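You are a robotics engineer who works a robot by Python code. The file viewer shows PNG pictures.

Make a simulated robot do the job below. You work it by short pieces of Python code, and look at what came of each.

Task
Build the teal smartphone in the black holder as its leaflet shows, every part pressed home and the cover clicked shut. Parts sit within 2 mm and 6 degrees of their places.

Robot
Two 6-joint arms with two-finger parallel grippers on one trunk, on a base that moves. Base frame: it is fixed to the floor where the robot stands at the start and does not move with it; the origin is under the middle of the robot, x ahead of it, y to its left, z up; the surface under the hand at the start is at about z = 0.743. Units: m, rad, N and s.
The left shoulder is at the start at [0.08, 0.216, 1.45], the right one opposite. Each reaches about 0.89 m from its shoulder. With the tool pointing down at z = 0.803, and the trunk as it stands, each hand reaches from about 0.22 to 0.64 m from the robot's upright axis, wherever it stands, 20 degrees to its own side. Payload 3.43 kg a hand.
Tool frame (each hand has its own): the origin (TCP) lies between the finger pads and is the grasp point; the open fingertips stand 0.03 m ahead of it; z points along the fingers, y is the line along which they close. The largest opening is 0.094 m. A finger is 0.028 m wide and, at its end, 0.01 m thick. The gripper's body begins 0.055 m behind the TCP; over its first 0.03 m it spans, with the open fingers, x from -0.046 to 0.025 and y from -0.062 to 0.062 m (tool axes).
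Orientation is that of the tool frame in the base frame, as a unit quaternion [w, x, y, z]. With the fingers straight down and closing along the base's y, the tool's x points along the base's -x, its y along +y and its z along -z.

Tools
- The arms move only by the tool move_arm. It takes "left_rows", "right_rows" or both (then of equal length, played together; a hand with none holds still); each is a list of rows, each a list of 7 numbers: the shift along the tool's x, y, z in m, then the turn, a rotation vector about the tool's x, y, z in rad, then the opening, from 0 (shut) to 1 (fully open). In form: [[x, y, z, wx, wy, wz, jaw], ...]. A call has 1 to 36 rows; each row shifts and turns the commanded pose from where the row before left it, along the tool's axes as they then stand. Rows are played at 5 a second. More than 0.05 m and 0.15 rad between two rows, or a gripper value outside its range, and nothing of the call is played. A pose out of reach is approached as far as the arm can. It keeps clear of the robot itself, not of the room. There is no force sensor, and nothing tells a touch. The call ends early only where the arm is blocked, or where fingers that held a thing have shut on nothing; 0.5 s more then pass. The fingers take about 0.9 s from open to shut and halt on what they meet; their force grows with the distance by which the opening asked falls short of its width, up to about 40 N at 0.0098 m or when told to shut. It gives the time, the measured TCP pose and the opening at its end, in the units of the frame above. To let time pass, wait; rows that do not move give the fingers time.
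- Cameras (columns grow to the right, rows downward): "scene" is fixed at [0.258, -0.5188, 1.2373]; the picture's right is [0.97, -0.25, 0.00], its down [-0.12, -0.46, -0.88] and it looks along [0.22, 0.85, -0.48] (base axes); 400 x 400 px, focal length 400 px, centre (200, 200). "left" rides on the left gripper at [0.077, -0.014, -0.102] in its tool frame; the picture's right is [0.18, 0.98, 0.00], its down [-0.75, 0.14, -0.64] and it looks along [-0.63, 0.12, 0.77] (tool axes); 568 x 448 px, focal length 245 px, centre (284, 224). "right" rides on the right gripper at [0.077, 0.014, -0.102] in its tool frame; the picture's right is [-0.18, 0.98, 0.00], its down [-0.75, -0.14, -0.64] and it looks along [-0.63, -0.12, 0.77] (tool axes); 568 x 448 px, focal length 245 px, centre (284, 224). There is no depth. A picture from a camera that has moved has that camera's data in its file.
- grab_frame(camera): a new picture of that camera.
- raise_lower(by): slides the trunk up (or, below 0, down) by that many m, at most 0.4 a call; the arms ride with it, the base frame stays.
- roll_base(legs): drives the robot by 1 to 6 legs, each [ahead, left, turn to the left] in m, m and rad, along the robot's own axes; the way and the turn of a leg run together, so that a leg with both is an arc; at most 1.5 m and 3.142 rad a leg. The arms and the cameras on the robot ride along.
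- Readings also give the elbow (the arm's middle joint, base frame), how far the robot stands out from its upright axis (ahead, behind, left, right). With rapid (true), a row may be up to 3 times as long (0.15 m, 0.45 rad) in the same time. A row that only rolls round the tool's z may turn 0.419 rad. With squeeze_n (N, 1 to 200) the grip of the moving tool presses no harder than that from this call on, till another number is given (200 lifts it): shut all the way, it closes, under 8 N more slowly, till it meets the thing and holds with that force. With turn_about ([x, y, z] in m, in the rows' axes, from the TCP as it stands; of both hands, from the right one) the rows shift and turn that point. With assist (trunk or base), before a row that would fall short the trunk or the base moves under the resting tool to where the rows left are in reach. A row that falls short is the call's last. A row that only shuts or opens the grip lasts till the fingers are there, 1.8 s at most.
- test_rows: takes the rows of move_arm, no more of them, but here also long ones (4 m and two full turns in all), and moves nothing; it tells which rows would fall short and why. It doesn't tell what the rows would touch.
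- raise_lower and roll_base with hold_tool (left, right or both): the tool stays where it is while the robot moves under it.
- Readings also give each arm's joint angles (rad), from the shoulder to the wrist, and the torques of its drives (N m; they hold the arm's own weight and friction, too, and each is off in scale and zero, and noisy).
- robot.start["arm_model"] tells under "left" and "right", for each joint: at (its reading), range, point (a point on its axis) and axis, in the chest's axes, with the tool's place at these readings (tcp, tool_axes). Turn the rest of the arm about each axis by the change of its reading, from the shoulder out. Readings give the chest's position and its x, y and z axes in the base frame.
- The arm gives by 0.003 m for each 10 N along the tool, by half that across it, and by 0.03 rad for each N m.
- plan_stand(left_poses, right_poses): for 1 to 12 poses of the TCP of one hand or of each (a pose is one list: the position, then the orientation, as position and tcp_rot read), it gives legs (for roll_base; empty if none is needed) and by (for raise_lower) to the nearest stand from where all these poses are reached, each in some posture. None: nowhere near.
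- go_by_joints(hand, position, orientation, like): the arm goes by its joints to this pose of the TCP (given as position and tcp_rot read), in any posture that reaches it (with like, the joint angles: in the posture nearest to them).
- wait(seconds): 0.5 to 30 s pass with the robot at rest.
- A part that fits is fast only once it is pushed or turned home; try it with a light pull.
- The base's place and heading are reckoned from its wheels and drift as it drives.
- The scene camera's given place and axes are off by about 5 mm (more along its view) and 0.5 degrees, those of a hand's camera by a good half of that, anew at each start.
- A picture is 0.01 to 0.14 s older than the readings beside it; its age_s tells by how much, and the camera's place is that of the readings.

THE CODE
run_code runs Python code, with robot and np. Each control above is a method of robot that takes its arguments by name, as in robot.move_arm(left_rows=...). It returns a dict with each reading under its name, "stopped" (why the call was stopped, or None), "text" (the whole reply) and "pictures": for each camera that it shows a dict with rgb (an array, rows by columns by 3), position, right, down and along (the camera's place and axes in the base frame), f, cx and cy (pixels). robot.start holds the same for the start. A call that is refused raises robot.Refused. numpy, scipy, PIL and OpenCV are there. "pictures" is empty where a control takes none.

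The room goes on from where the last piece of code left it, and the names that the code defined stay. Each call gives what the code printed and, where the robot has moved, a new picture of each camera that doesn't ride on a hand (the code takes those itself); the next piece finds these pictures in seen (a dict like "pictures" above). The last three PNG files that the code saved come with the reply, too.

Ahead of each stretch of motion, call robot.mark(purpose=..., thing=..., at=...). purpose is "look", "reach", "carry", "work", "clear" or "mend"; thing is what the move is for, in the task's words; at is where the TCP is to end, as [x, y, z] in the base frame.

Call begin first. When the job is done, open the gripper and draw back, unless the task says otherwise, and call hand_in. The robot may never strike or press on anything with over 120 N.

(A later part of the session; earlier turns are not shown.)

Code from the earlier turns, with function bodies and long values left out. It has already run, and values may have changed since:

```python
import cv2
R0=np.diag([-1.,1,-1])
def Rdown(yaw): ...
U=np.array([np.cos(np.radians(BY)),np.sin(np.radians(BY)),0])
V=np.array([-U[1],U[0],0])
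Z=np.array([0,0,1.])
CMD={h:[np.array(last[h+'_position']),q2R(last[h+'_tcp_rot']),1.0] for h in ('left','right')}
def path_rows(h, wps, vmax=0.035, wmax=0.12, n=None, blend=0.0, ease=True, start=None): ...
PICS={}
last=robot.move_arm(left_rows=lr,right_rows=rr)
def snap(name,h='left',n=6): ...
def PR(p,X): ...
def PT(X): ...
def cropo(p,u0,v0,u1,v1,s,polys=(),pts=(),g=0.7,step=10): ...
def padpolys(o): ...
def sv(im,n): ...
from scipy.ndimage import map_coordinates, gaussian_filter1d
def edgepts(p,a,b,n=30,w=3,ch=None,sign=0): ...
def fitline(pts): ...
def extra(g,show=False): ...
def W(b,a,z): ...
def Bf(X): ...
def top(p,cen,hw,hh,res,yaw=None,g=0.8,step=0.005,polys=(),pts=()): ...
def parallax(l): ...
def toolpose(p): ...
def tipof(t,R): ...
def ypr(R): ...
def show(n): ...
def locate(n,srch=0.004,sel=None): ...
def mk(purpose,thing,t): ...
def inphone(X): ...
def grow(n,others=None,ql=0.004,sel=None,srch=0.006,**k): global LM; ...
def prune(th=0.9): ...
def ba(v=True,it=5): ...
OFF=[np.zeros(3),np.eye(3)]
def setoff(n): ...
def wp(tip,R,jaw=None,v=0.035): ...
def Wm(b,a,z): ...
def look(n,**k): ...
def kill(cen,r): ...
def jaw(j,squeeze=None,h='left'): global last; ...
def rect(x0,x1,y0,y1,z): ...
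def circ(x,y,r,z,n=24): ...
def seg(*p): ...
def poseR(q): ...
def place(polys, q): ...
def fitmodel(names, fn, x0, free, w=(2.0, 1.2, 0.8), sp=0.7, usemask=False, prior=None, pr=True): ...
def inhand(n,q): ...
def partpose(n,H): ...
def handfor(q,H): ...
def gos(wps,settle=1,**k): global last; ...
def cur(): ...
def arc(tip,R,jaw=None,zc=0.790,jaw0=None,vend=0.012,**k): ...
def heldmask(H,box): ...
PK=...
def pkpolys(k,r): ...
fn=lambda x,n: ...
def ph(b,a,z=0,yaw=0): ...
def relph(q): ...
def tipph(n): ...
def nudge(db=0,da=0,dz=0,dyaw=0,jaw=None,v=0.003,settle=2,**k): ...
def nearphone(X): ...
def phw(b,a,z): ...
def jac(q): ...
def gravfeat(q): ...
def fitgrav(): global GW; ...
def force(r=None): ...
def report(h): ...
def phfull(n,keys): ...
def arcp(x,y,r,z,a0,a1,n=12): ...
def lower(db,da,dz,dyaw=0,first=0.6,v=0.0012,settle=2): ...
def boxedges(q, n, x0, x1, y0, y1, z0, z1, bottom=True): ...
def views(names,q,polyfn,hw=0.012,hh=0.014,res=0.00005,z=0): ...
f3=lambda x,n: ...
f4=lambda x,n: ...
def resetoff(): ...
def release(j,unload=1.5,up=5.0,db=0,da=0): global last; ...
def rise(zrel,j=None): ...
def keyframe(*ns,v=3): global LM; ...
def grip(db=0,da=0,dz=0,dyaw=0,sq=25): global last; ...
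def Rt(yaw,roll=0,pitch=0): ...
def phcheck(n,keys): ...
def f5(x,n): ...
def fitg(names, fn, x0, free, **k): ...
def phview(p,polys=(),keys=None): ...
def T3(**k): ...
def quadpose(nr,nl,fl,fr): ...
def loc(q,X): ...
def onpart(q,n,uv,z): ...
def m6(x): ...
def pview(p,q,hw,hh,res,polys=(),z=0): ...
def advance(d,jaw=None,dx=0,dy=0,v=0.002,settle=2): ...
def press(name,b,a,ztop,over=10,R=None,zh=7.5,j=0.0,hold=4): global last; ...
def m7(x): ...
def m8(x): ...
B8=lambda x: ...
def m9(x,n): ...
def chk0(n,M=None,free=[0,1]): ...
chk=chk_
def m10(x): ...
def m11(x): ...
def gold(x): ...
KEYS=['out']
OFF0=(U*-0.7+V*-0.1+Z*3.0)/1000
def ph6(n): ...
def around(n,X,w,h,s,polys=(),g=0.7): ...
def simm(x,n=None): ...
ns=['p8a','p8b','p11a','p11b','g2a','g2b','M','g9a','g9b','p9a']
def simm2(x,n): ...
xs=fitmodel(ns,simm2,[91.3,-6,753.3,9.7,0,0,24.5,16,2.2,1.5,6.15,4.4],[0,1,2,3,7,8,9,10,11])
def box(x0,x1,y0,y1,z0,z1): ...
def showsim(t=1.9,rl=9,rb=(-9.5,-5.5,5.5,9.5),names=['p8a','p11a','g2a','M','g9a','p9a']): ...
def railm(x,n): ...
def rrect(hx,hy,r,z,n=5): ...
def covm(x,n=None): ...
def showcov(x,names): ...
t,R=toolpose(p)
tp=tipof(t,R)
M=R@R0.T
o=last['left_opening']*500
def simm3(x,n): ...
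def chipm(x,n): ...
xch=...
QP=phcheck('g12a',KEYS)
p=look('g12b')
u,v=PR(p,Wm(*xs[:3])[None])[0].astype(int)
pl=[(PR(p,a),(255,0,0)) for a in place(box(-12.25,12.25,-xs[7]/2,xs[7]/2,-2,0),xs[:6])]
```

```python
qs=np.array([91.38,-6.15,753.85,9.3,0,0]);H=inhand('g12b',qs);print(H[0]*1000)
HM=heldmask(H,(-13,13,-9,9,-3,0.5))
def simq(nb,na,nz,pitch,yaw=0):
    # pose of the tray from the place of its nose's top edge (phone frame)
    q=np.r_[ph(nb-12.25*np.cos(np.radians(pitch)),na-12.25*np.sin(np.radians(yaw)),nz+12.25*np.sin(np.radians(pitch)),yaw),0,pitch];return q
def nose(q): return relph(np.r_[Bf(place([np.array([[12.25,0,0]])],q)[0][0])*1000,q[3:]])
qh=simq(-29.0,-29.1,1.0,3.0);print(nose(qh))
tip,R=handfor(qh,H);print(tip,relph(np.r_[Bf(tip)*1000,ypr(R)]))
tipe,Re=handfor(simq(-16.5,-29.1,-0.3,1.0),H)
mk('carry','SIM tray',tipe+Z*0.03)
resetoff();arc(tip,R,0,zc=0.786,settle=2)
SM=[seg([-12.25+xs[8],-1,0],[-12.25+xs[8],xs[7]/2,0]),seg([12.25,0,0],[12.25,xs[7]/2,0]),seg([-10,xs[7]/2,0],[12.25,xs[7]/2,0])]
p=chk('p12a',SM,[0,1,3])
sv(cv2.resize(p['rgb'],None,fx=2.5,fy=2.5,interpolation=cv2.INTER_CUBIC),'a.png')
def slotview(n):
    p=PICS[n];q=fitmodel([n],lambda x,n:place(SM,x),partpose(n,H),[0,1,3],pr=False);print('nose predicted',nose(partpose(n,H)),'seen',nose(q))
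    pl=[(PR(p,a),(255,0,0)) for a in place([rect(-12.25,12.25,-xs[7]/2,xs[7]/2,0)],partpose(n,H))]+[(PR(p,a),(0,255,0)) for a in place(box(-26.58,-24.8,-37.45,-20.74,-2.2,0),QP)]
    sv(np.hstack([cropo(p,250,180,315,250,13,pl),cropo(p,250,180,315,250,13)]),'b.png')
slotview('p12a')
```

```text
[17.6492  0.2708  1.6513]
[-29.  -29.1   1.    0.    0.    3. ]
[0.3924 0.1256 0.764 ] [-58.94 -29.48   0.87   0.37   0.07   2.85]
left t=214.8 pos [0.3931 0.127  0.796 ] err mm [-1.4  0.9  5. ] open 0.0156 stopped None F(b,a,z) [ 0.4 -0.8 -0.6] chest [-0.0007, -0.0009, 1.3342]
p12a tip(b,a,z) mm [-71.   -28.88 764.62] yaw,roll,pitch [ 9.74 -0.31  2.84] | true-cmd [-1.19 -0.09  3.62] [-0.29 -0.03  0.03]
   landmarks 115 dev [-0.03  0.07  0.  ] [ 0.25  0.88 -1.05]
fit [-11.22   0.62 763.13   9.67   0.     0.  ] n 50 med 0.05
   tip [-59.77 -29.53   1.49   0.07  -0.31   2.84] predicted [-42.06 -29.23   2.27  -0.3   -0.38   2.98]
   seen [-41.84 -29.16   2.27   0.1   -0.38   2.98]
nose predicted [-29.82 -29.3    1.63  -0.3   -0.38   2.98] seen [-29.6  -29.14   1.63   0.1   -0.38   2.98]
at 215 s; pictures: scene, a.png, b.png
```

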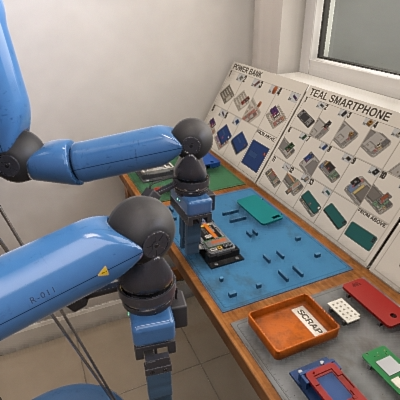

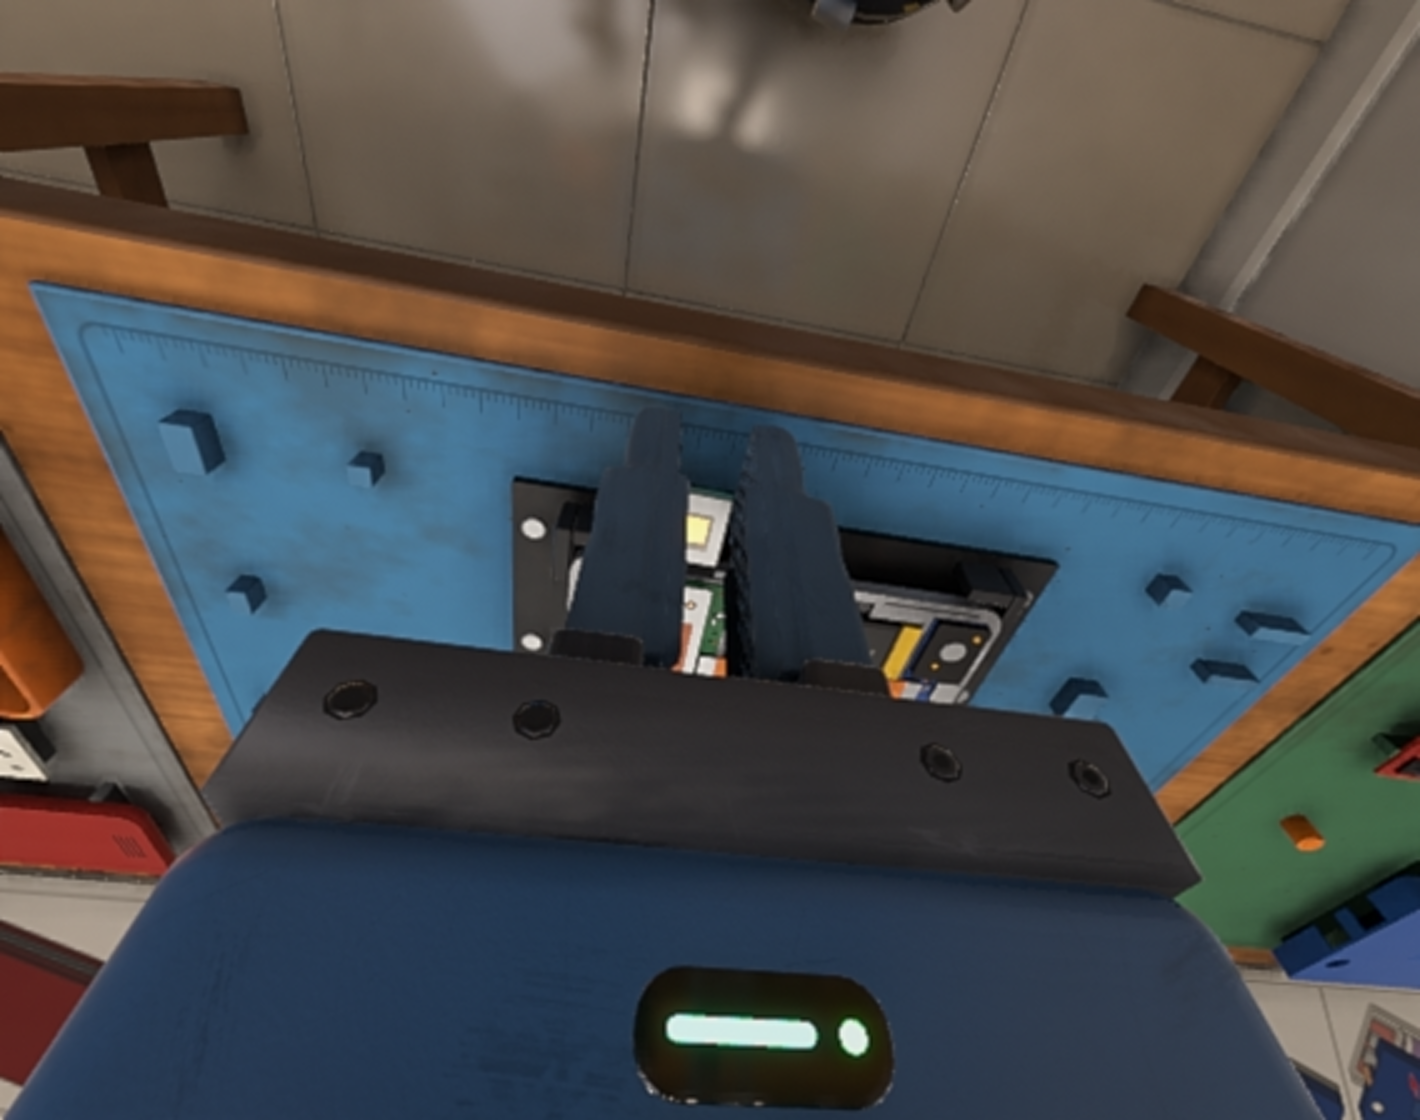

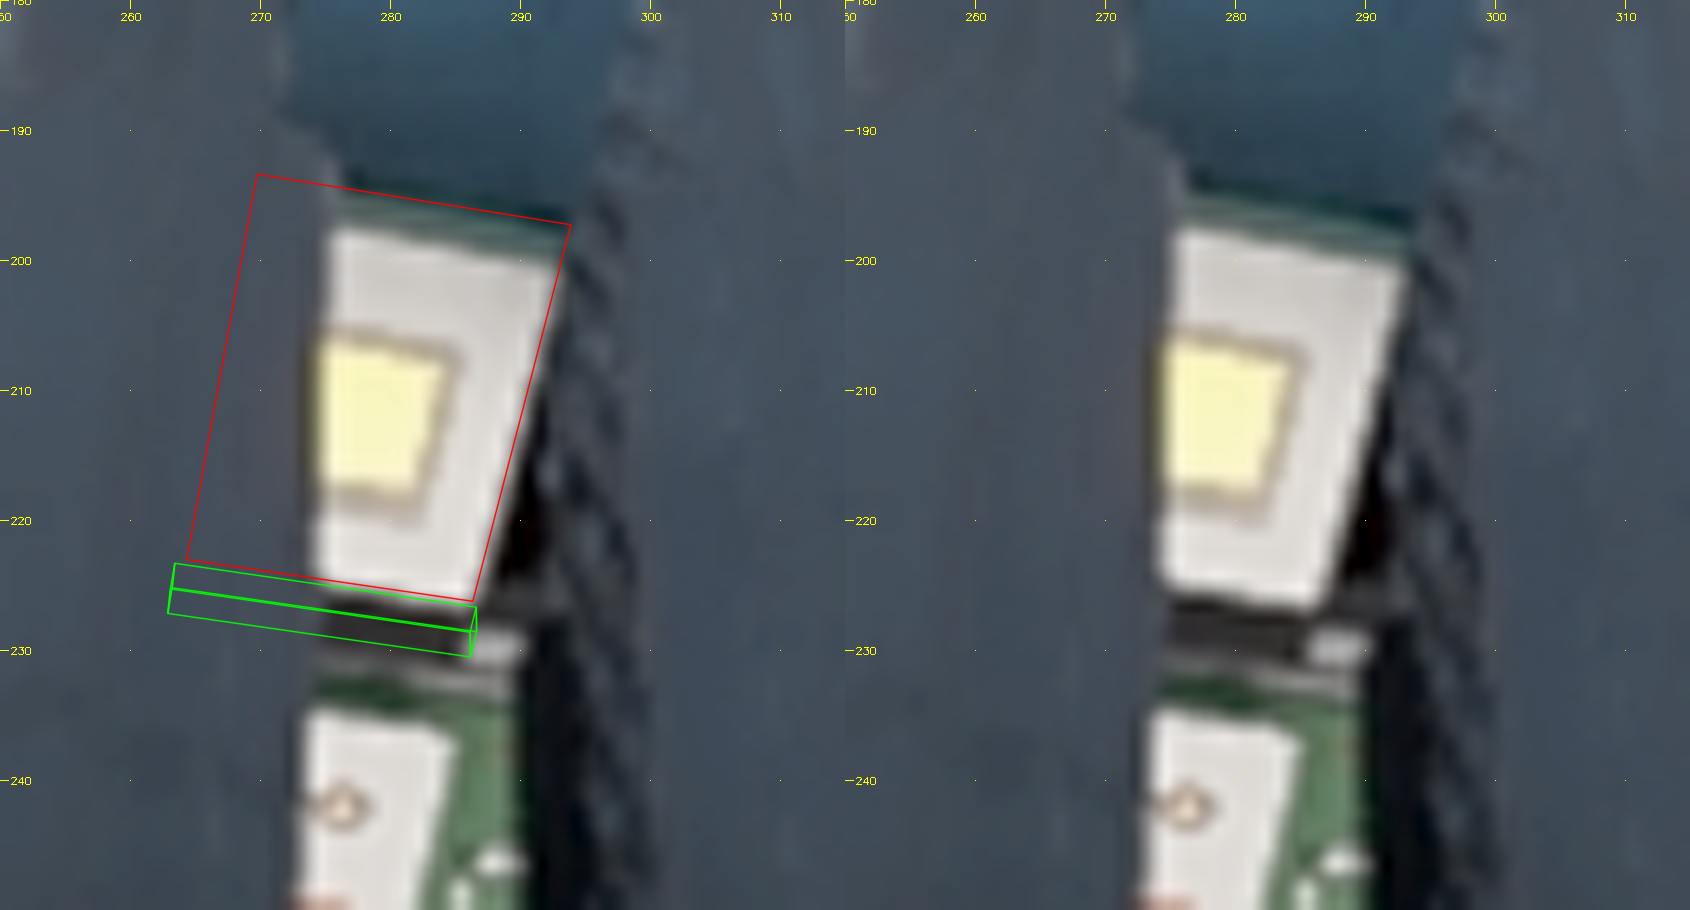

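```python
p0=PICS['p12a'];pp=snap('tmp',n=24);p0['rgb']=pp['rgb']
keyframe('p12a',v=1)
print(PK.keys() if isinstance(PK,dict) else None);print({k:np.round(v,2) for k,v in PK.items()})
def prof(n,q,b0,b1,a0,a1,z,axis='a',g=2.2,nb=9):
    p=PICS[n];s=np.arange(a0,a1,0.05);out=0
    for b in np.linspace(b0,b1,nb):
        P=np.c_[np.full_like(s,b),s,np.full_like(s,z)] if axis=='a' else np.c_[s,np.full_like(s,b),np.full_like(s,z)]
        uv=(PR(p,place([P],q)[0])-0.5).astype(np.float32)
        out=out+cv2.remap(((p['rgb']/255.)**g).astype(np.float32),uv[None,:,0],uv[None,:,1],cv2.INTER_CUBIC)[0]/nb
    return s,out
def edge(s,o):
    g=np.abs(gaussian_filter1d(o.mean(1),6,order=1,mode='nearest'));g=np.maximum(g-0.5*g.max(),0);return round(float((s*g).sum()/g.sum()),2)
QP=np.array([-11.48,0.41,763.13,9.52,0,0])
for g in (1,2.2):
    print('gamma',g)
    print(' slot left wall',edge(*prof('p12a',QP,-26.0,-25.0,-23,-19,0,g=g)),' tray left',edge(*prof('p12a',QP,-36,-31,-23.5,-19.5,1.8,g=g)),edge(*prof('p12a',QP,-44,-38,-23.5,-19.8,2.2,g=g)))
    print(' frame edge b',edge(*prof('p12a',QP,-20,-18.5,-28.5,-25.6,0,'b',g=g)),edge(*prof('p12a',QP,30,50,-28.5,-25.6,0,'b',g=g)),' nose b',edge(*prof('p12a',QP,-28,-23,-32,-27.5,1.63,'b',g=g)))
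    for n in ['M','p8a','g2b','p11a','g12a']:
        print('  tray',n,edge(*prof(n,xs[:6],-3,3,-10.5,-5.5,0,g=g)),edge(*prof(n,xs[:6],-3,3,5.5,10.5,0,g=g)))
sv(pview(p0,np.r_[ph(-25,-25,0),0,0],0.012,0.016,0.00004),'a.png')
```

```text
K [244.903  284.011  223.9516   0.       0.    ] +- [0.0198 0.0426 0.0444 0.     0.    ]
mount deg [ 0.16 -0.11  0.12] +- [0.04 0.04 0.03] mm [ 0.84 -1.1  -0.11] +- [0.13 0.23 0.38]
p12a 138 med px 0.09 [-0.02  0.08  0.02] [ 0.26  0.79 -0.97]
p12a tip(b,a,z) mm [-71.03 -28.94 764.68] yaw,roll,pitch [ 9.75 -0.3   2.85] | true-cmd [-1.22 -0.15  3.69] [-0.29 -0.01  0.04]
dict_keys(['cam', 'fcam', 'ear', 'mot', 'bat', 'sim', 'out'])
{'cam': array([  5.98,  27.48, -56.96, -44.36]), 'fcam': array([ -5.52,   3.99, -55.26, -45.98]), 'ear': array([-21.56,  -7.53, -55.36, -45.93]), 'mot': array([16.37, 27.83, 50.34, 61.52]), 'bat': array([-18.06,  24.34, -12.14,  45.19]), 'sim': array([-22.  ,  -1.48, -37.45, -20.74]), 'out': array([-26.58,  32.74, -61.36,  69.29])}
gamma 1
 slot left wall -21.02  tray left -21.33 -21.36
 frame edge b -26.42 -26.44  nose b -29.09
  tray M -7.73 7.84
  tray p8a -8.08 7.69
  tray g2b -8.26 7.71
  tray p11a -7.8 8.37
  tray g12a -5.93 7.85
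gamma 2.2
 slot left wall -20.84  tray left -21.63 -21.62
 frame edge b -26.25 -26.33  nose b -29.39
  tray M -7.64 7.7
  tray p8a -7.91 7.62
  tray g2b -8.05 7.66
  tray p11a -7.72 8.02
  tray g12a -5.84 7.7
at 215 s; pictures: a.png
```

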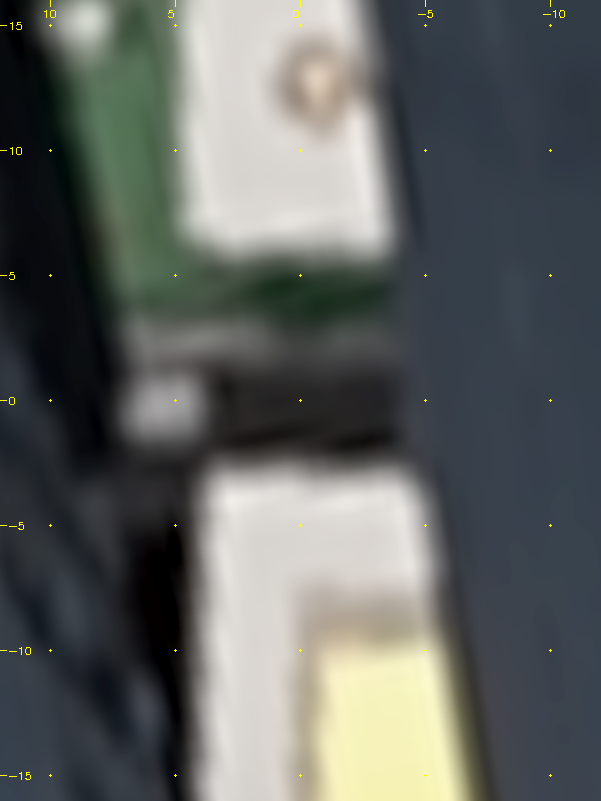

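```python
QP=np.array([-11.28,0.3,763.13,9.52,0,0])
def simchk(n):
    p=snap(n,n=12);p.update(extra=HM);locate(n);show(n);print('tip',tipph(n));slotview(n)
    q=nose(partpose(n,H))
    print(' slot left wall',edge(*prof(n,QP,-26.0,-25.0,-22,-19.5,0,g=1.5)),' tray left',edge(*prof(n,QP,-36,-31,-23.5,-19.5,q[2]+0.3,g=1.5)))
nudge(3.7,-0.05,-1.1,0,v=0.002)
simchk('p12b')
```

```text
left t=215.7 pos [0.3976 0.127  0.7932] err mm [-0.5  0.3  3.3] open 0.0156 stopped None F(b,a,z) [ 0.1  0.1 -0.1] chest [-0.0005, -0.0008, 1.3342]
p12b tip(b,a,z) mm [-66.2  -28.94 763.1 ] yaw,roll,pitch [ 9.75 -0.33  2.79] | true-cmd [-0.09 -0.1   3.2 ] [-0.3  -0.07  0.04]
tip [-54.83 -29.41  -0.03   0.23  -0.33   2.79]
nose predicted [-24.88 -29.09   0.13  -0.15  -0.4    2.94] seen [-24.72 -28.98   0.13   0.11  -0.4    2.94]
 slot left wall -21.57  tray left -21.37
at 216 s; pictures: scene, b.png
```

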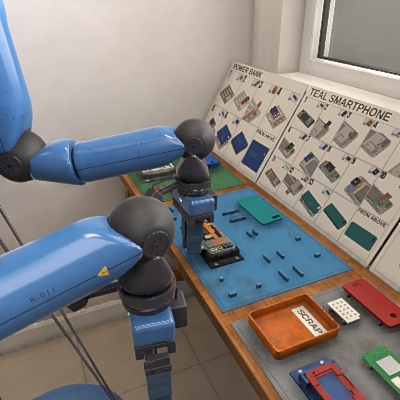

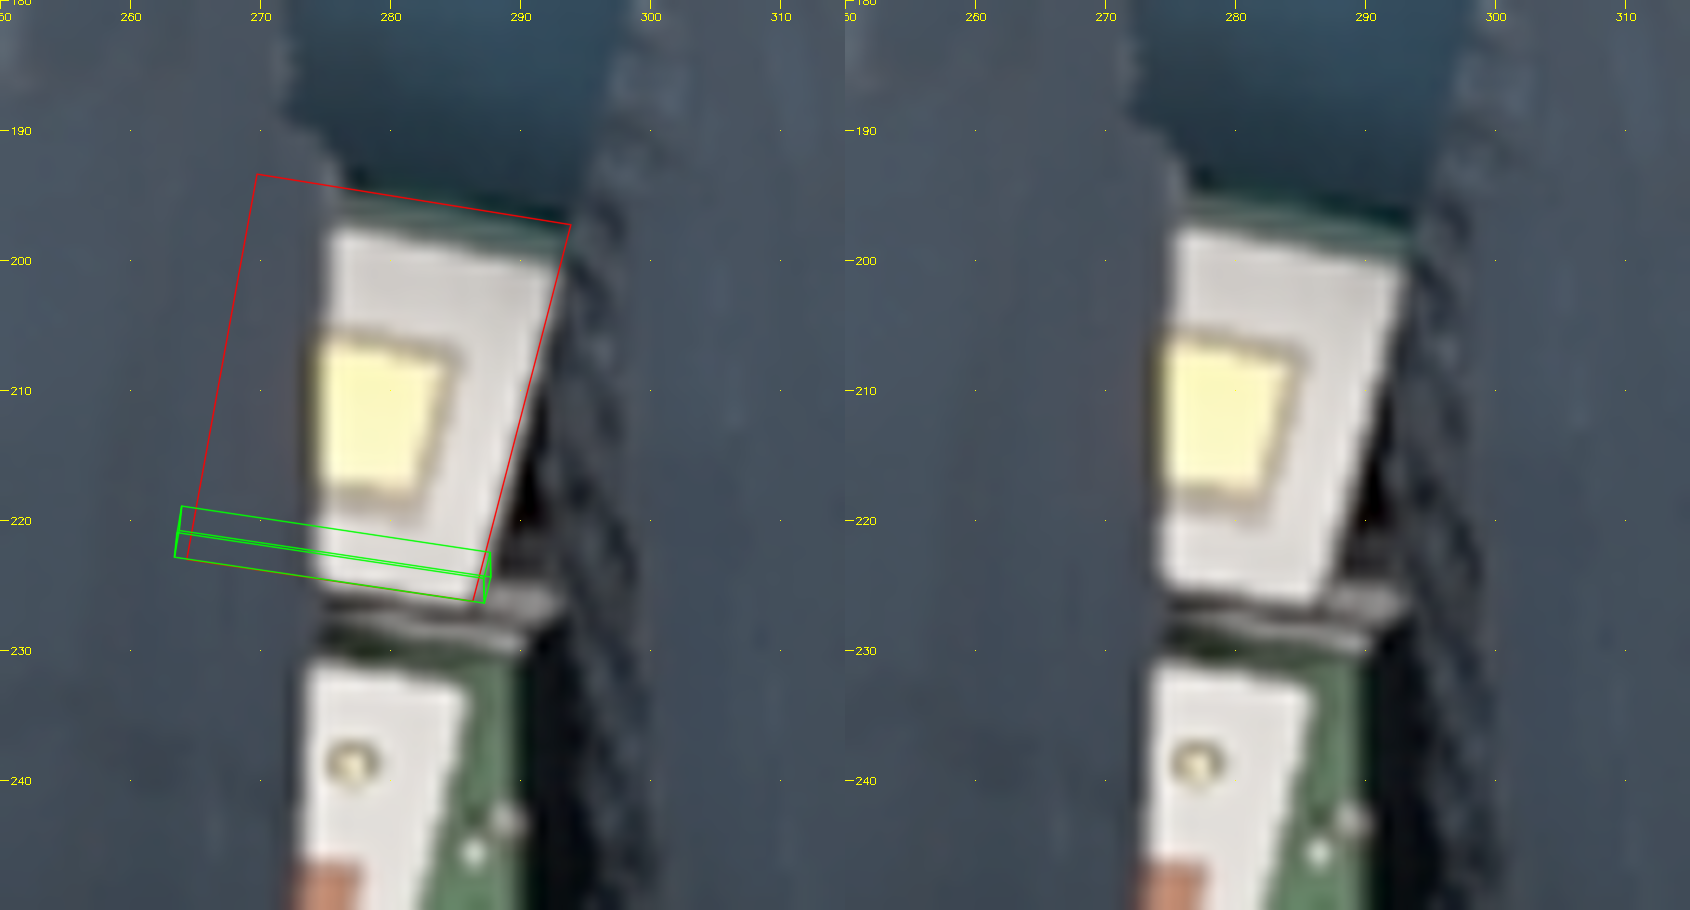

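```python
def inh(n):
    q=partpose(n,H)
    return edge(*prof(n,q,0,6,-11.5,-8,0,'b',g=1.5)),edge(*prof(n,q,-2,6,6,9.5,0,'a',g=1.5)),edge(*prof(n,QP,30,50,-28.5,-25.3,0,'b',g=1.5))
def chipshift(n,n0='p12a'):
    a=PICS[n0]['rgb'][202:222,276:288,2].astype(float);b=PICS[n]['rgb'][202:222,276:288,2].astype(float)
    o=[]
    for im in(a,b):
        w=np.clip((np.median(im[:2])-im)-15,0,None).mean(1);o.append((w*np.arange(20)).sum()/w.sum())
    return round(o[1]-o[0],2)
print(inh('p12a'),inh('p12b'),chipshift('p12b'))
t,R=cur()
mk('work','SIM tray',tipe+Z*0.03)
gos([wp(t-Z*0.0007,R,None,0.0004),wp(t-Z*0.0007+U*0.003,R,None,0.0008)],ease=False,settle=2)
simchk('p12c');print(inh('p12c'),chipshift('p12c'))
```

```text
(-9.65, 7.68, -26.57) (-9.65, 7.68, -26.52) 0.22
left t=217.4 pos [0.3996 0.1277 0.7929] err mm [-1.5  0.5  3.7] open 0.0156 stopped None F(b,a,z) [0.2 0.1 0.5] chest [-0.0006, -0.0008, 1.3342]
p12c tip(b,a,z) mm [-63.74 -28.86 762.27] yaw,roll,pitch [ 9.74 -0.33  2.79] | true-cmd [-0.62 -0.02  3.07] [-0.3  -0.07  0.03]
tip [-52.36 -29.32  -0.86   0.22  -0.33   2.79]
nose predicted [-22.42 -29.01  -0.7   -0.15  -0.4    2.94] seen [-22.35 -28.99  -0.7   -0.23  -0.4    2.94]
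 slot left wall -21.5  tray left -21.23
(-9.65, 7.69, -26.61) 1.47
at 217 s; pictures: scene, b.png
```

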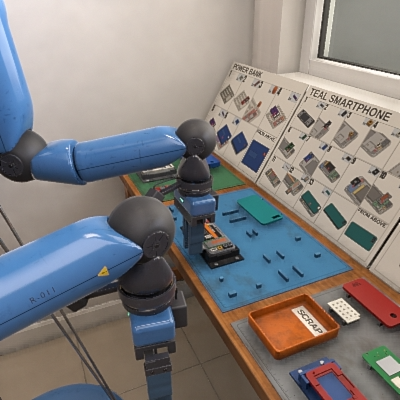

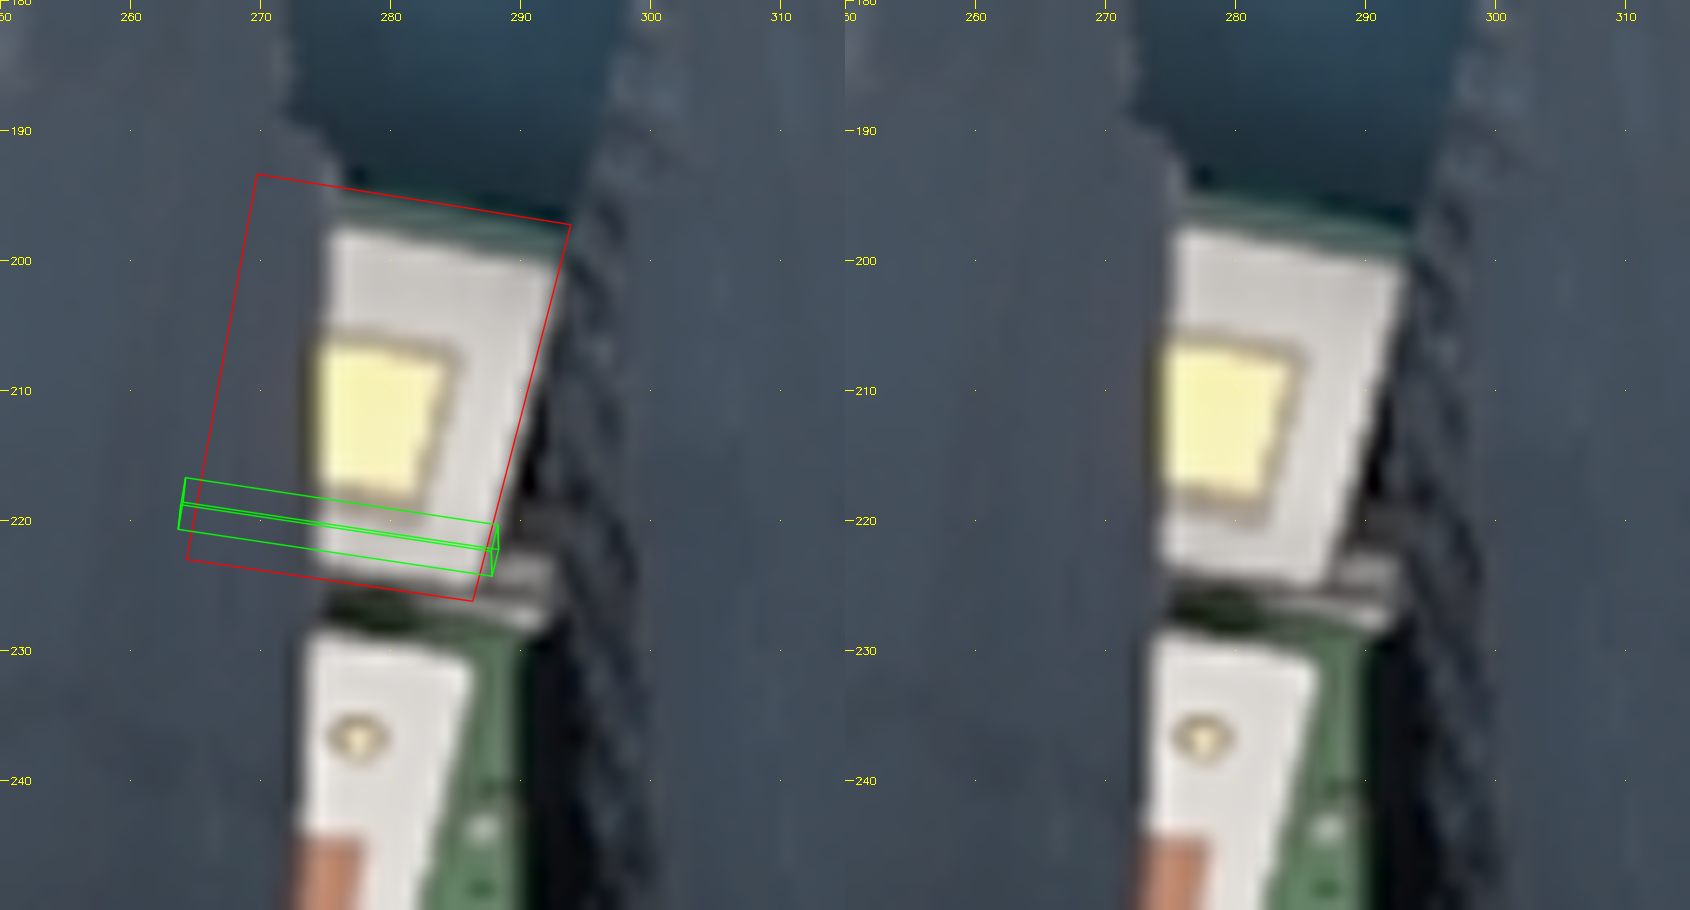

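```python
nudge(6.0,-0.1,-0.25,0,v=0.0015)
simchk('p12d');print(inh('p12d'),chipshift('p12d'))
```

```text
left t=219.1 pos [0.4061 0.1271 0.7915] err mm [-0.9 -1.   2.6] open 0.0156 stopped None F(b,a,z) [0.1 0.8 0.6] chest [-0.0005, -0.0007, 1.3342]
p12d tip(b,a,z) mm [-58.25 -29.79 761.97] yaw,roll,pitch [ 9.79 -0.28  2.8 ] | true-cmd [-1.14 -0.86  3.02] [-0.25 -0.06  0.08]
tip [-46.88 -30.24  -1.16   0.27  -0.28   2.8 ]
nose predicted [-16.94 -29.9   -1.01  -0.1   -0.35   2.95] seen [-16.9  -30.03  -1.01  -0.64  -0.35   2.95]
 slot left wall -20.28  tray left -22.1
(-9.67, 7.68, -26.75) 5.9
at 219 s; pictures: scene, b.png
```

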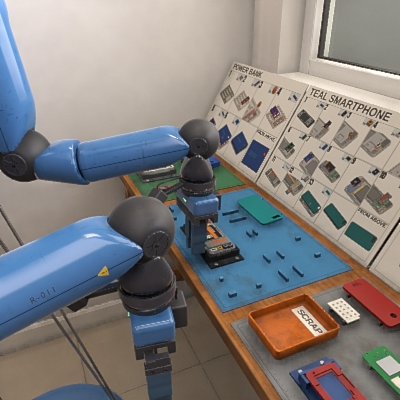

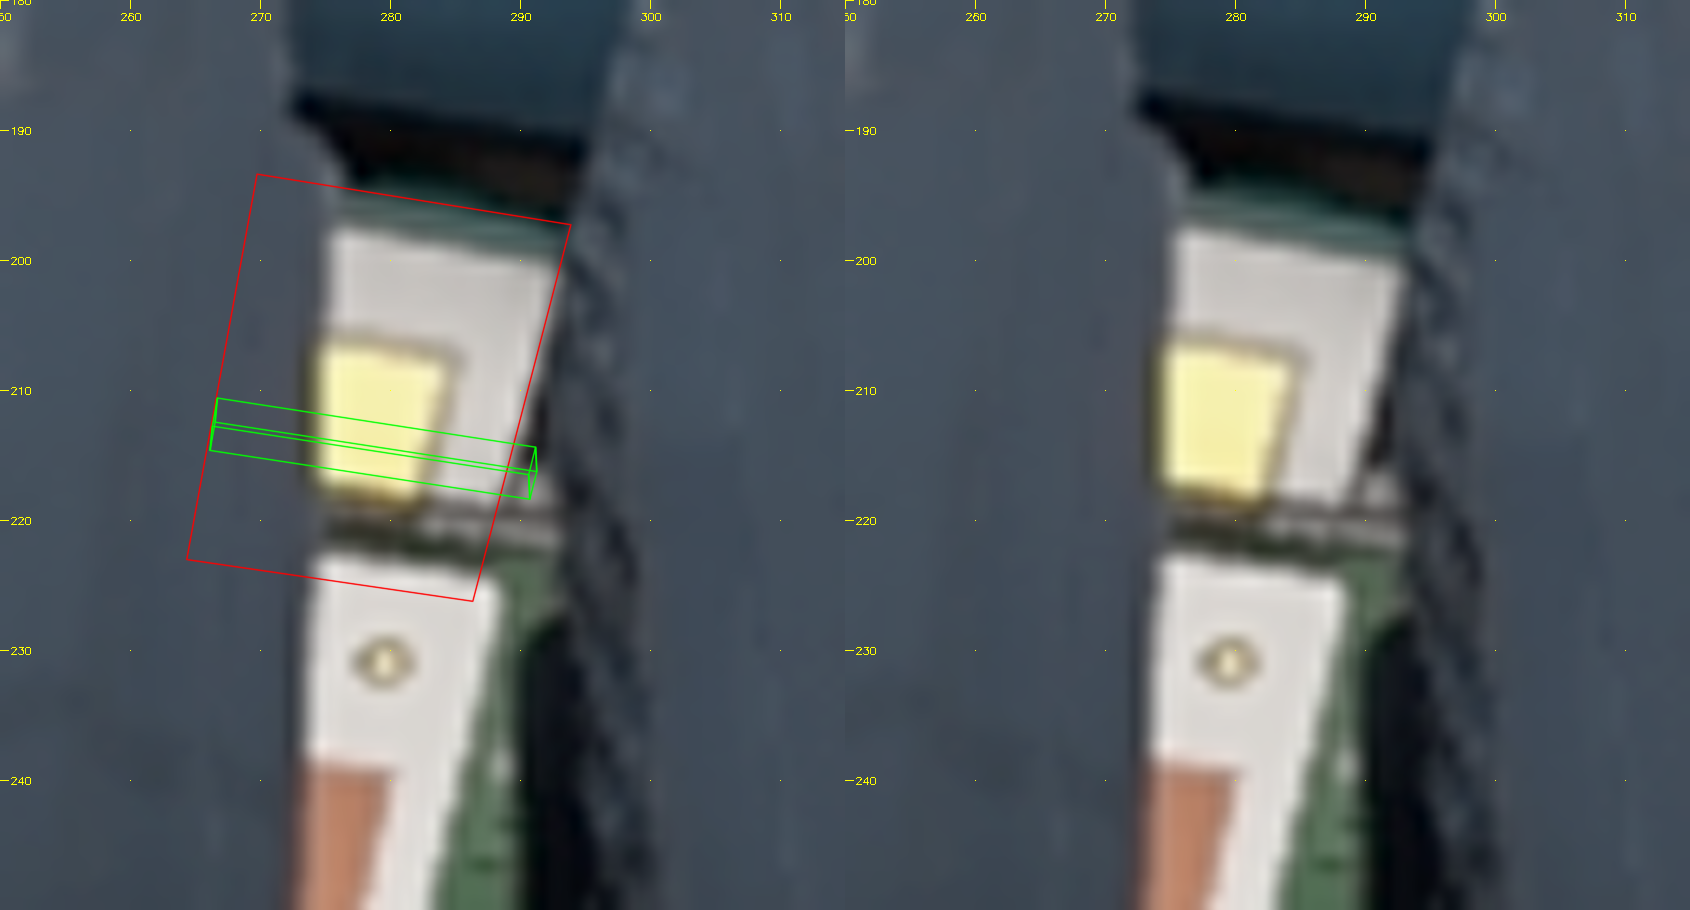

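```python
mk('reach','SIM tray',phw(-58.5,-29.3,-3.0)+Z*0.03)
jaw(0.225)
t,R=cur();Rp=Rt(9.5,0,0)
gos([wp(t-U*0.012+V*0.0007-Z*0.002,Rp,None,0.005)],settle=1)
HM=heldmask((H[0]+[0.012,0,0.002],H[1]),(-13,13,-9,9,-3,0.5))
p=look('p12e',extra=HM);print(tipph('p12e'))
qn=fitmodel(['p12e'],lambda x,n:place([SM[0],seg([-10,xs[7]/2,0],[1,xs[7]/2,0])],x),simq(-16.9,-29.5,-0.3,-1),[0,1]);print(nose(qn))
pl=[(PR(p,a),(255,0,0)) for a in place([rect(-12.25,12.25,-xs[7]/2,xs[7]/2,0)],qn)]
sv(np.hstack([cropo(p,250,180,315,250,13,pl),cropo(p,250,180,315,250,13)]),'b.png')
```

```text
left t=219.9 pos [0.4062 0.127  0.7912] err mm [-0.8 -1.1  2.3] open 0.0216 stopped None F(b,a,z) [-0.2 -0.1 -0.4] chest [-0.0005, -0.0008, 1.3342]
left t=221.2 pos [0.3928 0.1267 0.7915] err mm [-0.8  0.1  4.6] open 0.0216 stopped None F(b,a,z) [-0.4 -0.4  0.9] chest [-0.0006, -0.0008, 1.3342]
p12e tip(b,a,z) mm [-69.11 -29.24 760.85] yaw,roll,pitch [ 9.28 -0.23 -0.13] | true-cmd [-0.  -1.   3.9] [-0.13 -0.12 -0.06]
   landmarks 135 dev [ 0.09  0.03 -0.01] [ 0.94 -0.23  0.23]
[-57.74 -29.72  -2.28  -0.24  -0.23  -0.13]
fit [-41.33 -29.31 762.62   9.52   0.    -1.  ] n 25 med 0.05
[-17.71 -29.7   -0.3    0.     0.    -1.  ]
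at 221 s; pictures: scene, b.png
```

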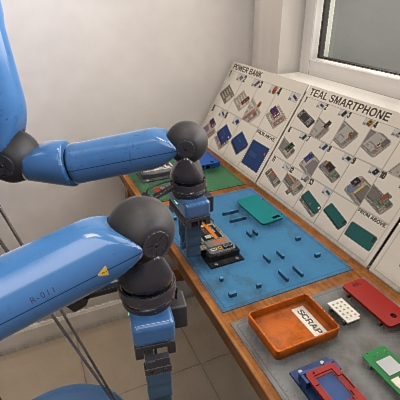

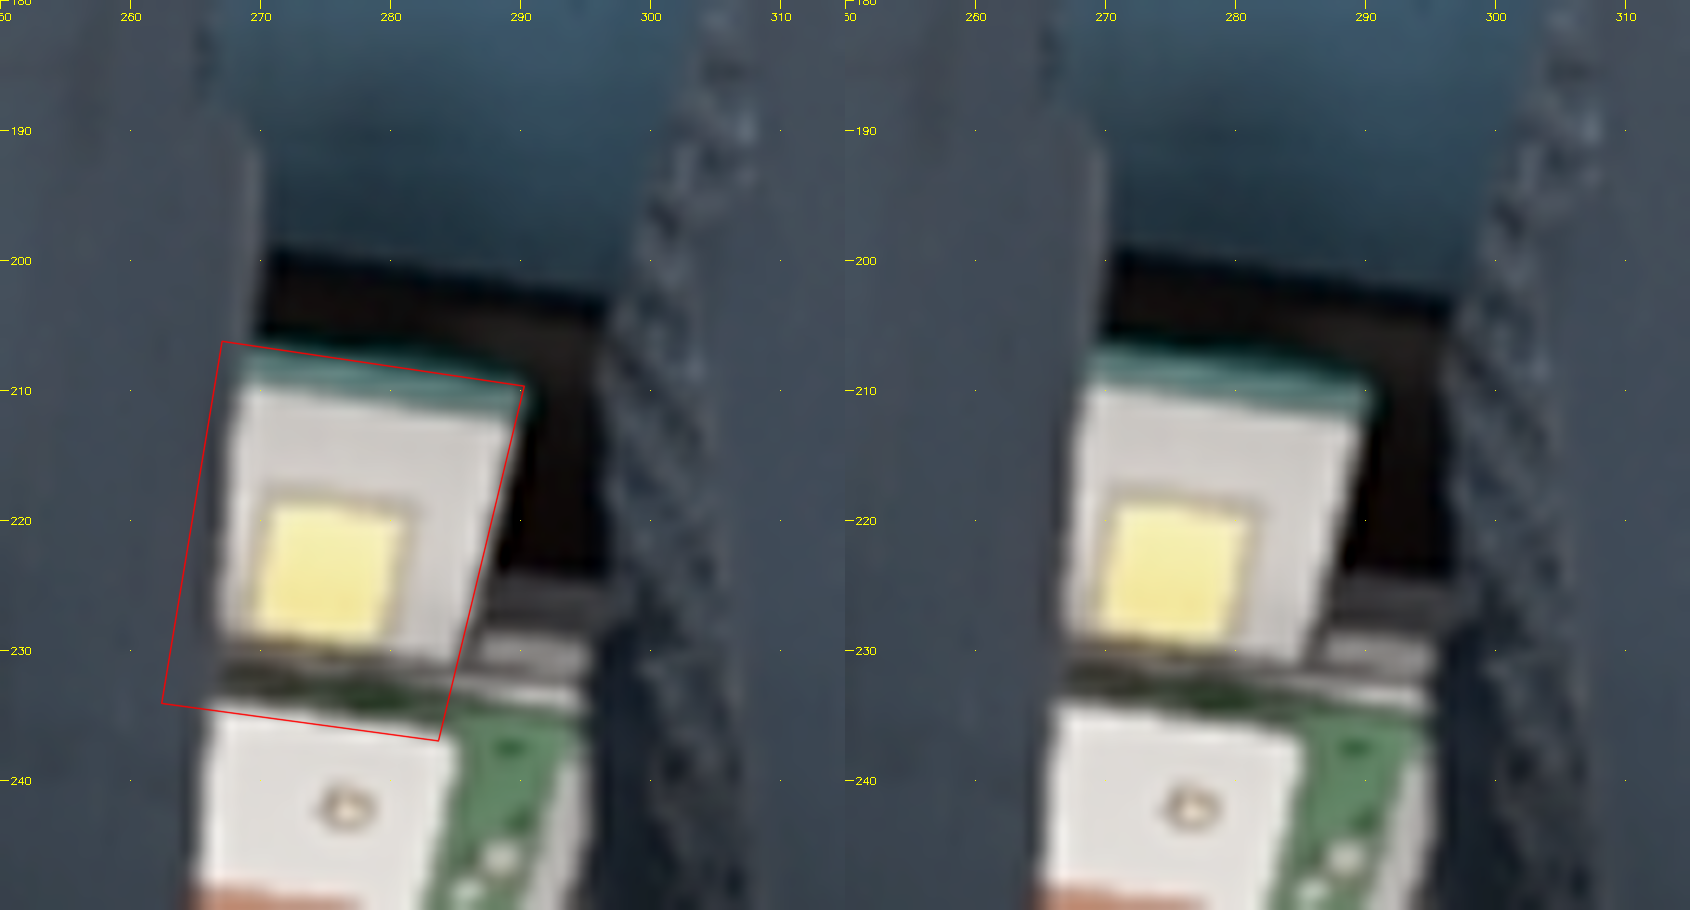

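```python
mk('work','SIM tray',phw(-40.6,-29.3,-3.3)+Z*0.03)
t,R=cur();t0=t.copy()
rows,end=path_rows('left',[wp(t-Z*0.0028+V*0.0003,R,0.06,0.001)],ease=False)
rows+=[[0,0,0,0,0,0,0]];end[2]=0
r2,end=path_rows('left',[wp(t-Z*0.0028+V*0.0003+U*0.002,R,0,0.0015),wp(t-Z*0.001+V*0.0003+U*0.006,R,0,0.0015),wp(t-Z*0.001+V*0.0003+U*0.009,R,0,0.0015)],start=end,ease=False)
last=robot.move_arm(left_rows=rows+r2,squeeze_n=10);CMD['left']=end;report('left')
HM=[]
p=look('p12f',extra=HM);print(tipph('p12f'))
sv(cv2.resize(p['rgb'],None,fx=2,fy=2,interpolation=cv2.INTER_CUBIC),'a.png')
pr_=snap('R12','right',12);sv(cv2.resize(pr_['rgb'],None,fx=2,fy=2,interpolation=cv2.INTER_CUBIC),'b.png')
```

```text
left t=224.5 pos [0.4009 0.1273 0.7901] err mm [-1.5 -1.1  4.2] open 0.0 stopped None F(b,a,z) [ 0.  -0.4 -0.1] chest [-0.0006, -0.0008, 1.3342]
p12f tip(b,a,z) mm [-62.47 -28.72 759.18] yaw,roll,pitch [ 9.29 -0.22 -0.08] | true-cmd [-2.36 -0.78  3.23] [-0.13 -0.06 -0.05]
   landmarks 151 dev [-0.01  0.04  0.11] [-0.17 -1.3  -0.37]
[-51.1  -29.18  -3.95  -0.23  -0.22  -0.08]
at 225 s; pictures: scene, a.png, b.png
```

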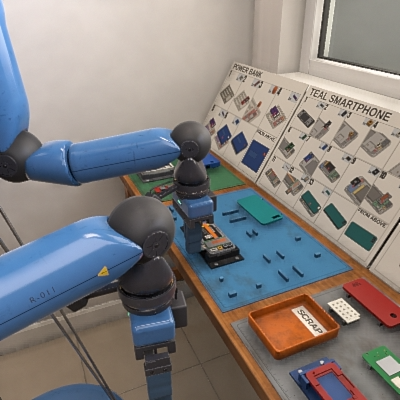

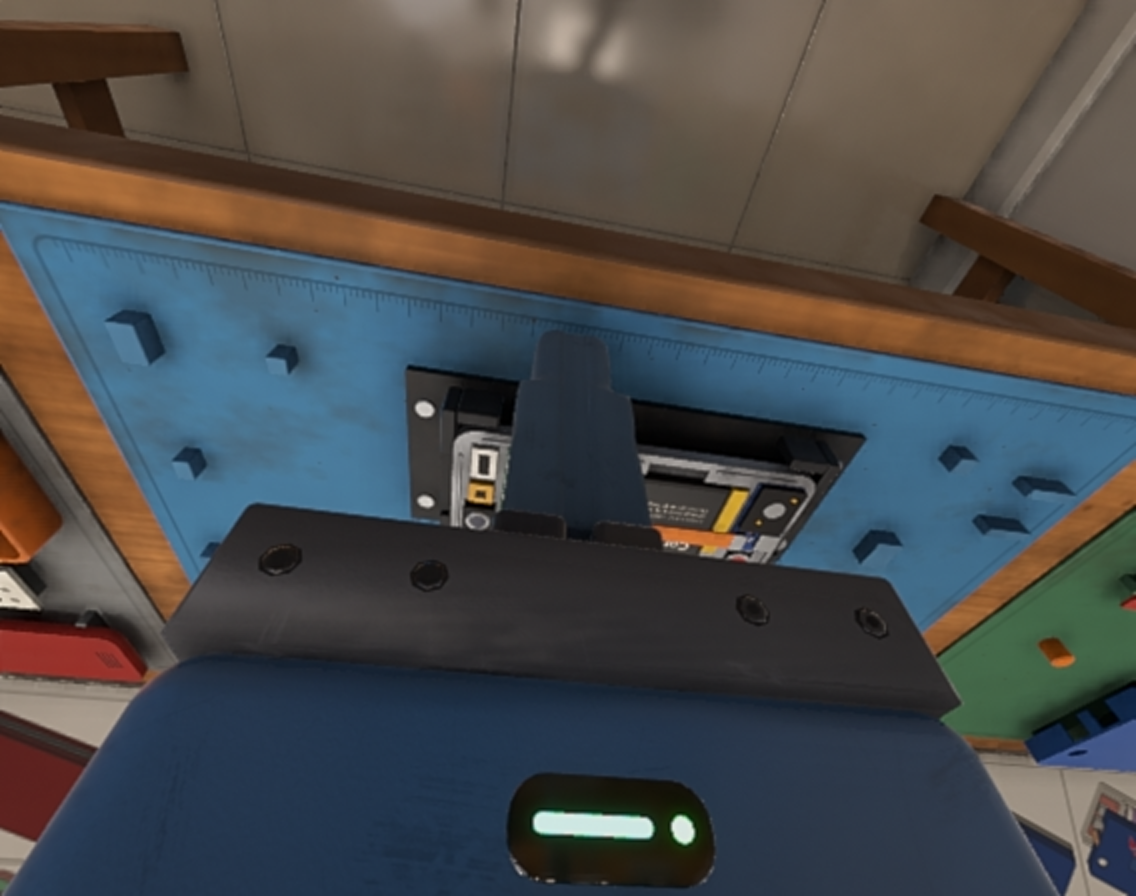

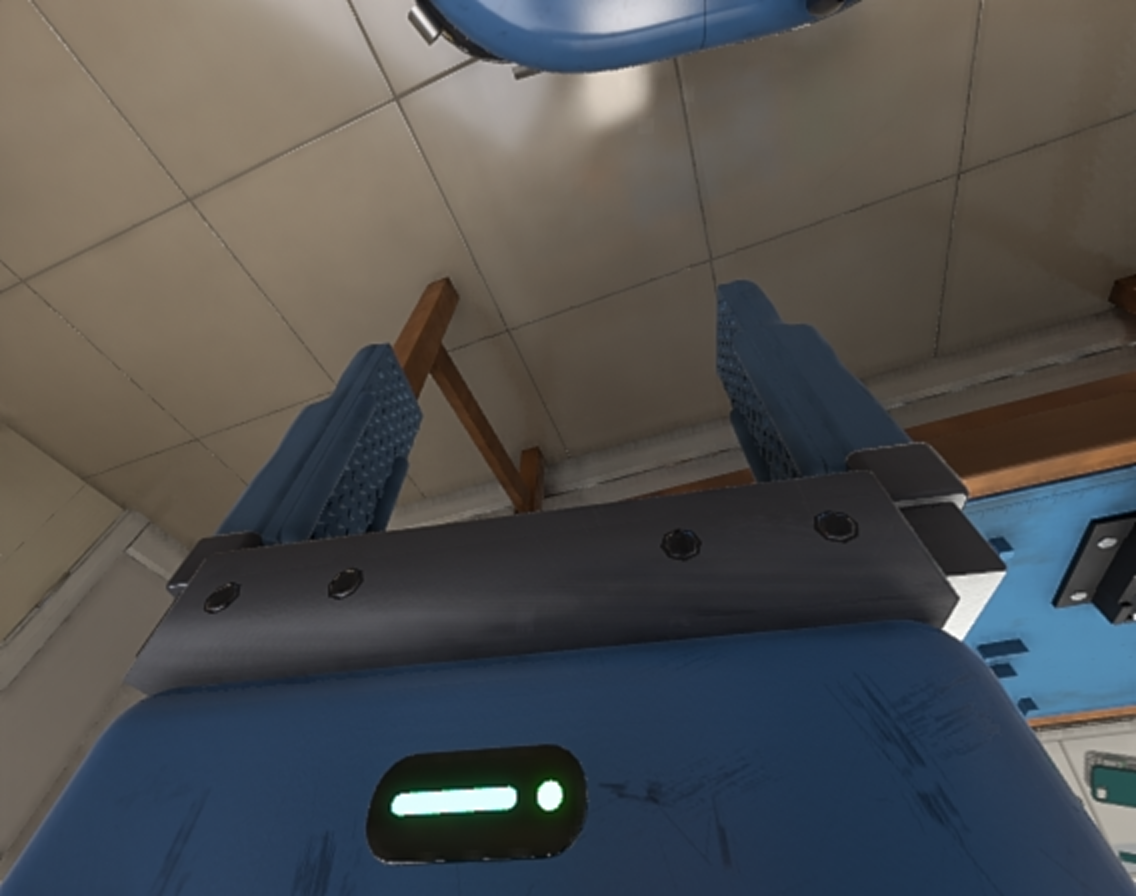

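```python
nudge(10.5,0,0.5,0,v=0.002,settle=3,ease=False)
p=look('p12g',extra=HM);QP=phcheck('p12g',KEYS);print(tipph('p12g'))
```

```text
left t=226.4 pos [0.4101 0.1303 0.7896] err mm [-2.7  0.2  3.2] open 0.0 stopped None F(b,a,z) [-3.3  0.3  0.7] chest [-0.0011, -0.0009, 1.3342]
p12g tip(b,a,z) mm [-51.94 -28.37 758.82] yaw,roll,pitch [ 9.3  -0.19  0.15] | true-cmd [-2.33 -0.43  2.37] [-0.13  0.16 -0.04]
   landmarks 171 dev [-0.06  0.07  0.09] [ 1.08 -0.3   0.56]
fit [-11.13  -0.13 763.13   9.69   0.     0.  ] n 120 med 0.10
[-40.81 -28.25  -4.31  -0.38  -0.19   0.15]
at 226 s; pictures: scene
```

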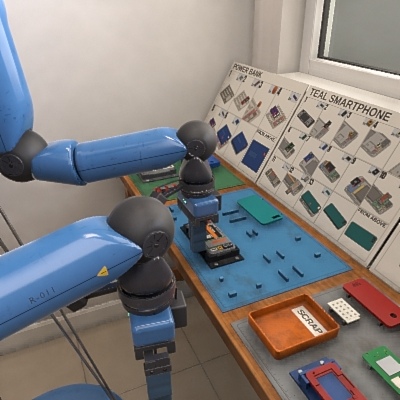

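```python
nudge(5,-0.3,0,0,v=0.002,settle=3,ease=False)
p=look('p12h',extra=HM);QP=phcheck('p12h',KEYS);print(tipph('p12h'))
```

```text
left t=227.7 pos [0.411  0.13   0.7887] err mm [-6.8 -0.7  2.3] open 0.0 stopped None F(b,a,z) [-14.3   1.    2.1] chest [-0.0019, 0.0, 1.3334]
p12h tip(b,a,z) mm [-51.73 -28.55 758.75] yaw,roll,pitch [ 9.27 -0.1   0.88] | true-cmd [-7.12 -0.31  2.3 ] [-0.16  0.91 -0.07]
   landmarks 174 dev [-0.03  0.03 -0.03] [ 0.63 -0.92 -0.15]
fit [-11.14  -0.14 763.13   9.67   0.     0.  ] n 121 med 0.10
[-40.57 -28.43  -4.38  -0.4   -0.1    0.88]
at 228 s; pictures: scene
```

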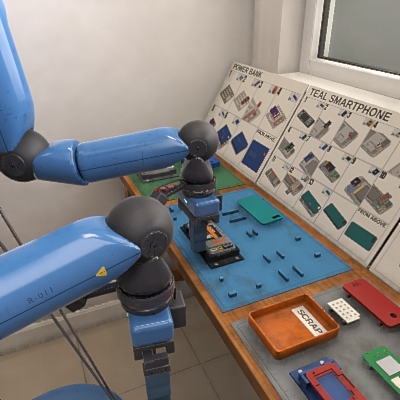

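```python
nudge(2.5,0,0,0,v=0.002,settle=3,ease=False)
p=look('p12i',extra=HM);QP=phcheck('p12i',KEYS);print(tipph('p12i'))
resetoff();Rq=Rt(9.5,0,0)
mk('clear','SIM tray',phw(-44,-29,12)+Z*0.03)
gos([wp(phw(-43.5,-28.5,-3.5),Rq,0,0.006),wp(phw(-44,-29,3),Rq,0.12,0.004),wp(phw(-44,-29,12),Rq,0.5,0.004)],settle=1,ease=False)
p=look('p12j');QP=phcheck('p12j',KEYS);print(tipph('p12j'))
p['rgb']=snap('tmp',n=24)['rgb']
sv(cv2.resize(p['rgb'],None,fx=2,fy=2,interpolation=cv2.INTER_CUBIC),'a.png')
u,v=PR(p,phw(-26,-29,-1)[None])[0].astype(int)
pl=[(PR(p,a),(0,255,0)) for a in place(box(-26.58,-24.8,-37.45,-20.74,-2.2,0),QP)]
sv(np.hstack([cropo(p,u-30,v-25,u+30,v+30,14,pl),cropo(p,u-30,v-25,u+30,v+30,14)]),'b.png')
```

```text
left t=228.8 pos [0.4112 0.1301 0.7888] err mm [-9.  -1.   2.4] open 0.0 stopped None F(b,a,z) [-18.6   0.3   2.8] chest [-0.0025, -0.0012, 1.3335]
p12i tip(b,a,z) mm [-51.65 -28.54 758.81] yaw,roll,pitch [ 9.2  -0.09  1.28] | true-cmd [-9.54 -0.3   2.36] [-0.22  1.29 -0.14]
   landmarks 175 dev [-0.03  0.09 -0.05] [-0.23 -0.76  0.11]
fit [-11.15  -0.15 763.13   9.65   0.     0.  ] n 122 med 0.10
[-40.48 -28.42  -4.32  -0.46  -0.09   1.28]
left t=230.3 pos [0.4072 0.1288 0.8052] err mm [-1.   0.5  3.1] open 0.0468 stopped None F(b,a,z) [-0.1 -0.2 -0.4] chest [0.0, -0.001, 1.334]
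p12j tip(b,a,z) mm [-55.29 -29.33 774.04] yaw,roll,pitch [ 9.3  -0.24 -0.34] | true-cmd [-0.82 -0.32  1.91] [-0.1  -0.32 -0.04]
   landmarks 173 dev [-0.    0.11 -0.04] [ 1.32 -0.56 -0.75]
fit [-11.08  -0.01 763.13   9.87   0.     0.  ] n 109 med 0.11
[-44.31 -29.19  10.91  -0.57  -0.24  -0.34]
at 230 s; pictures: scene, a.png, b.png
```

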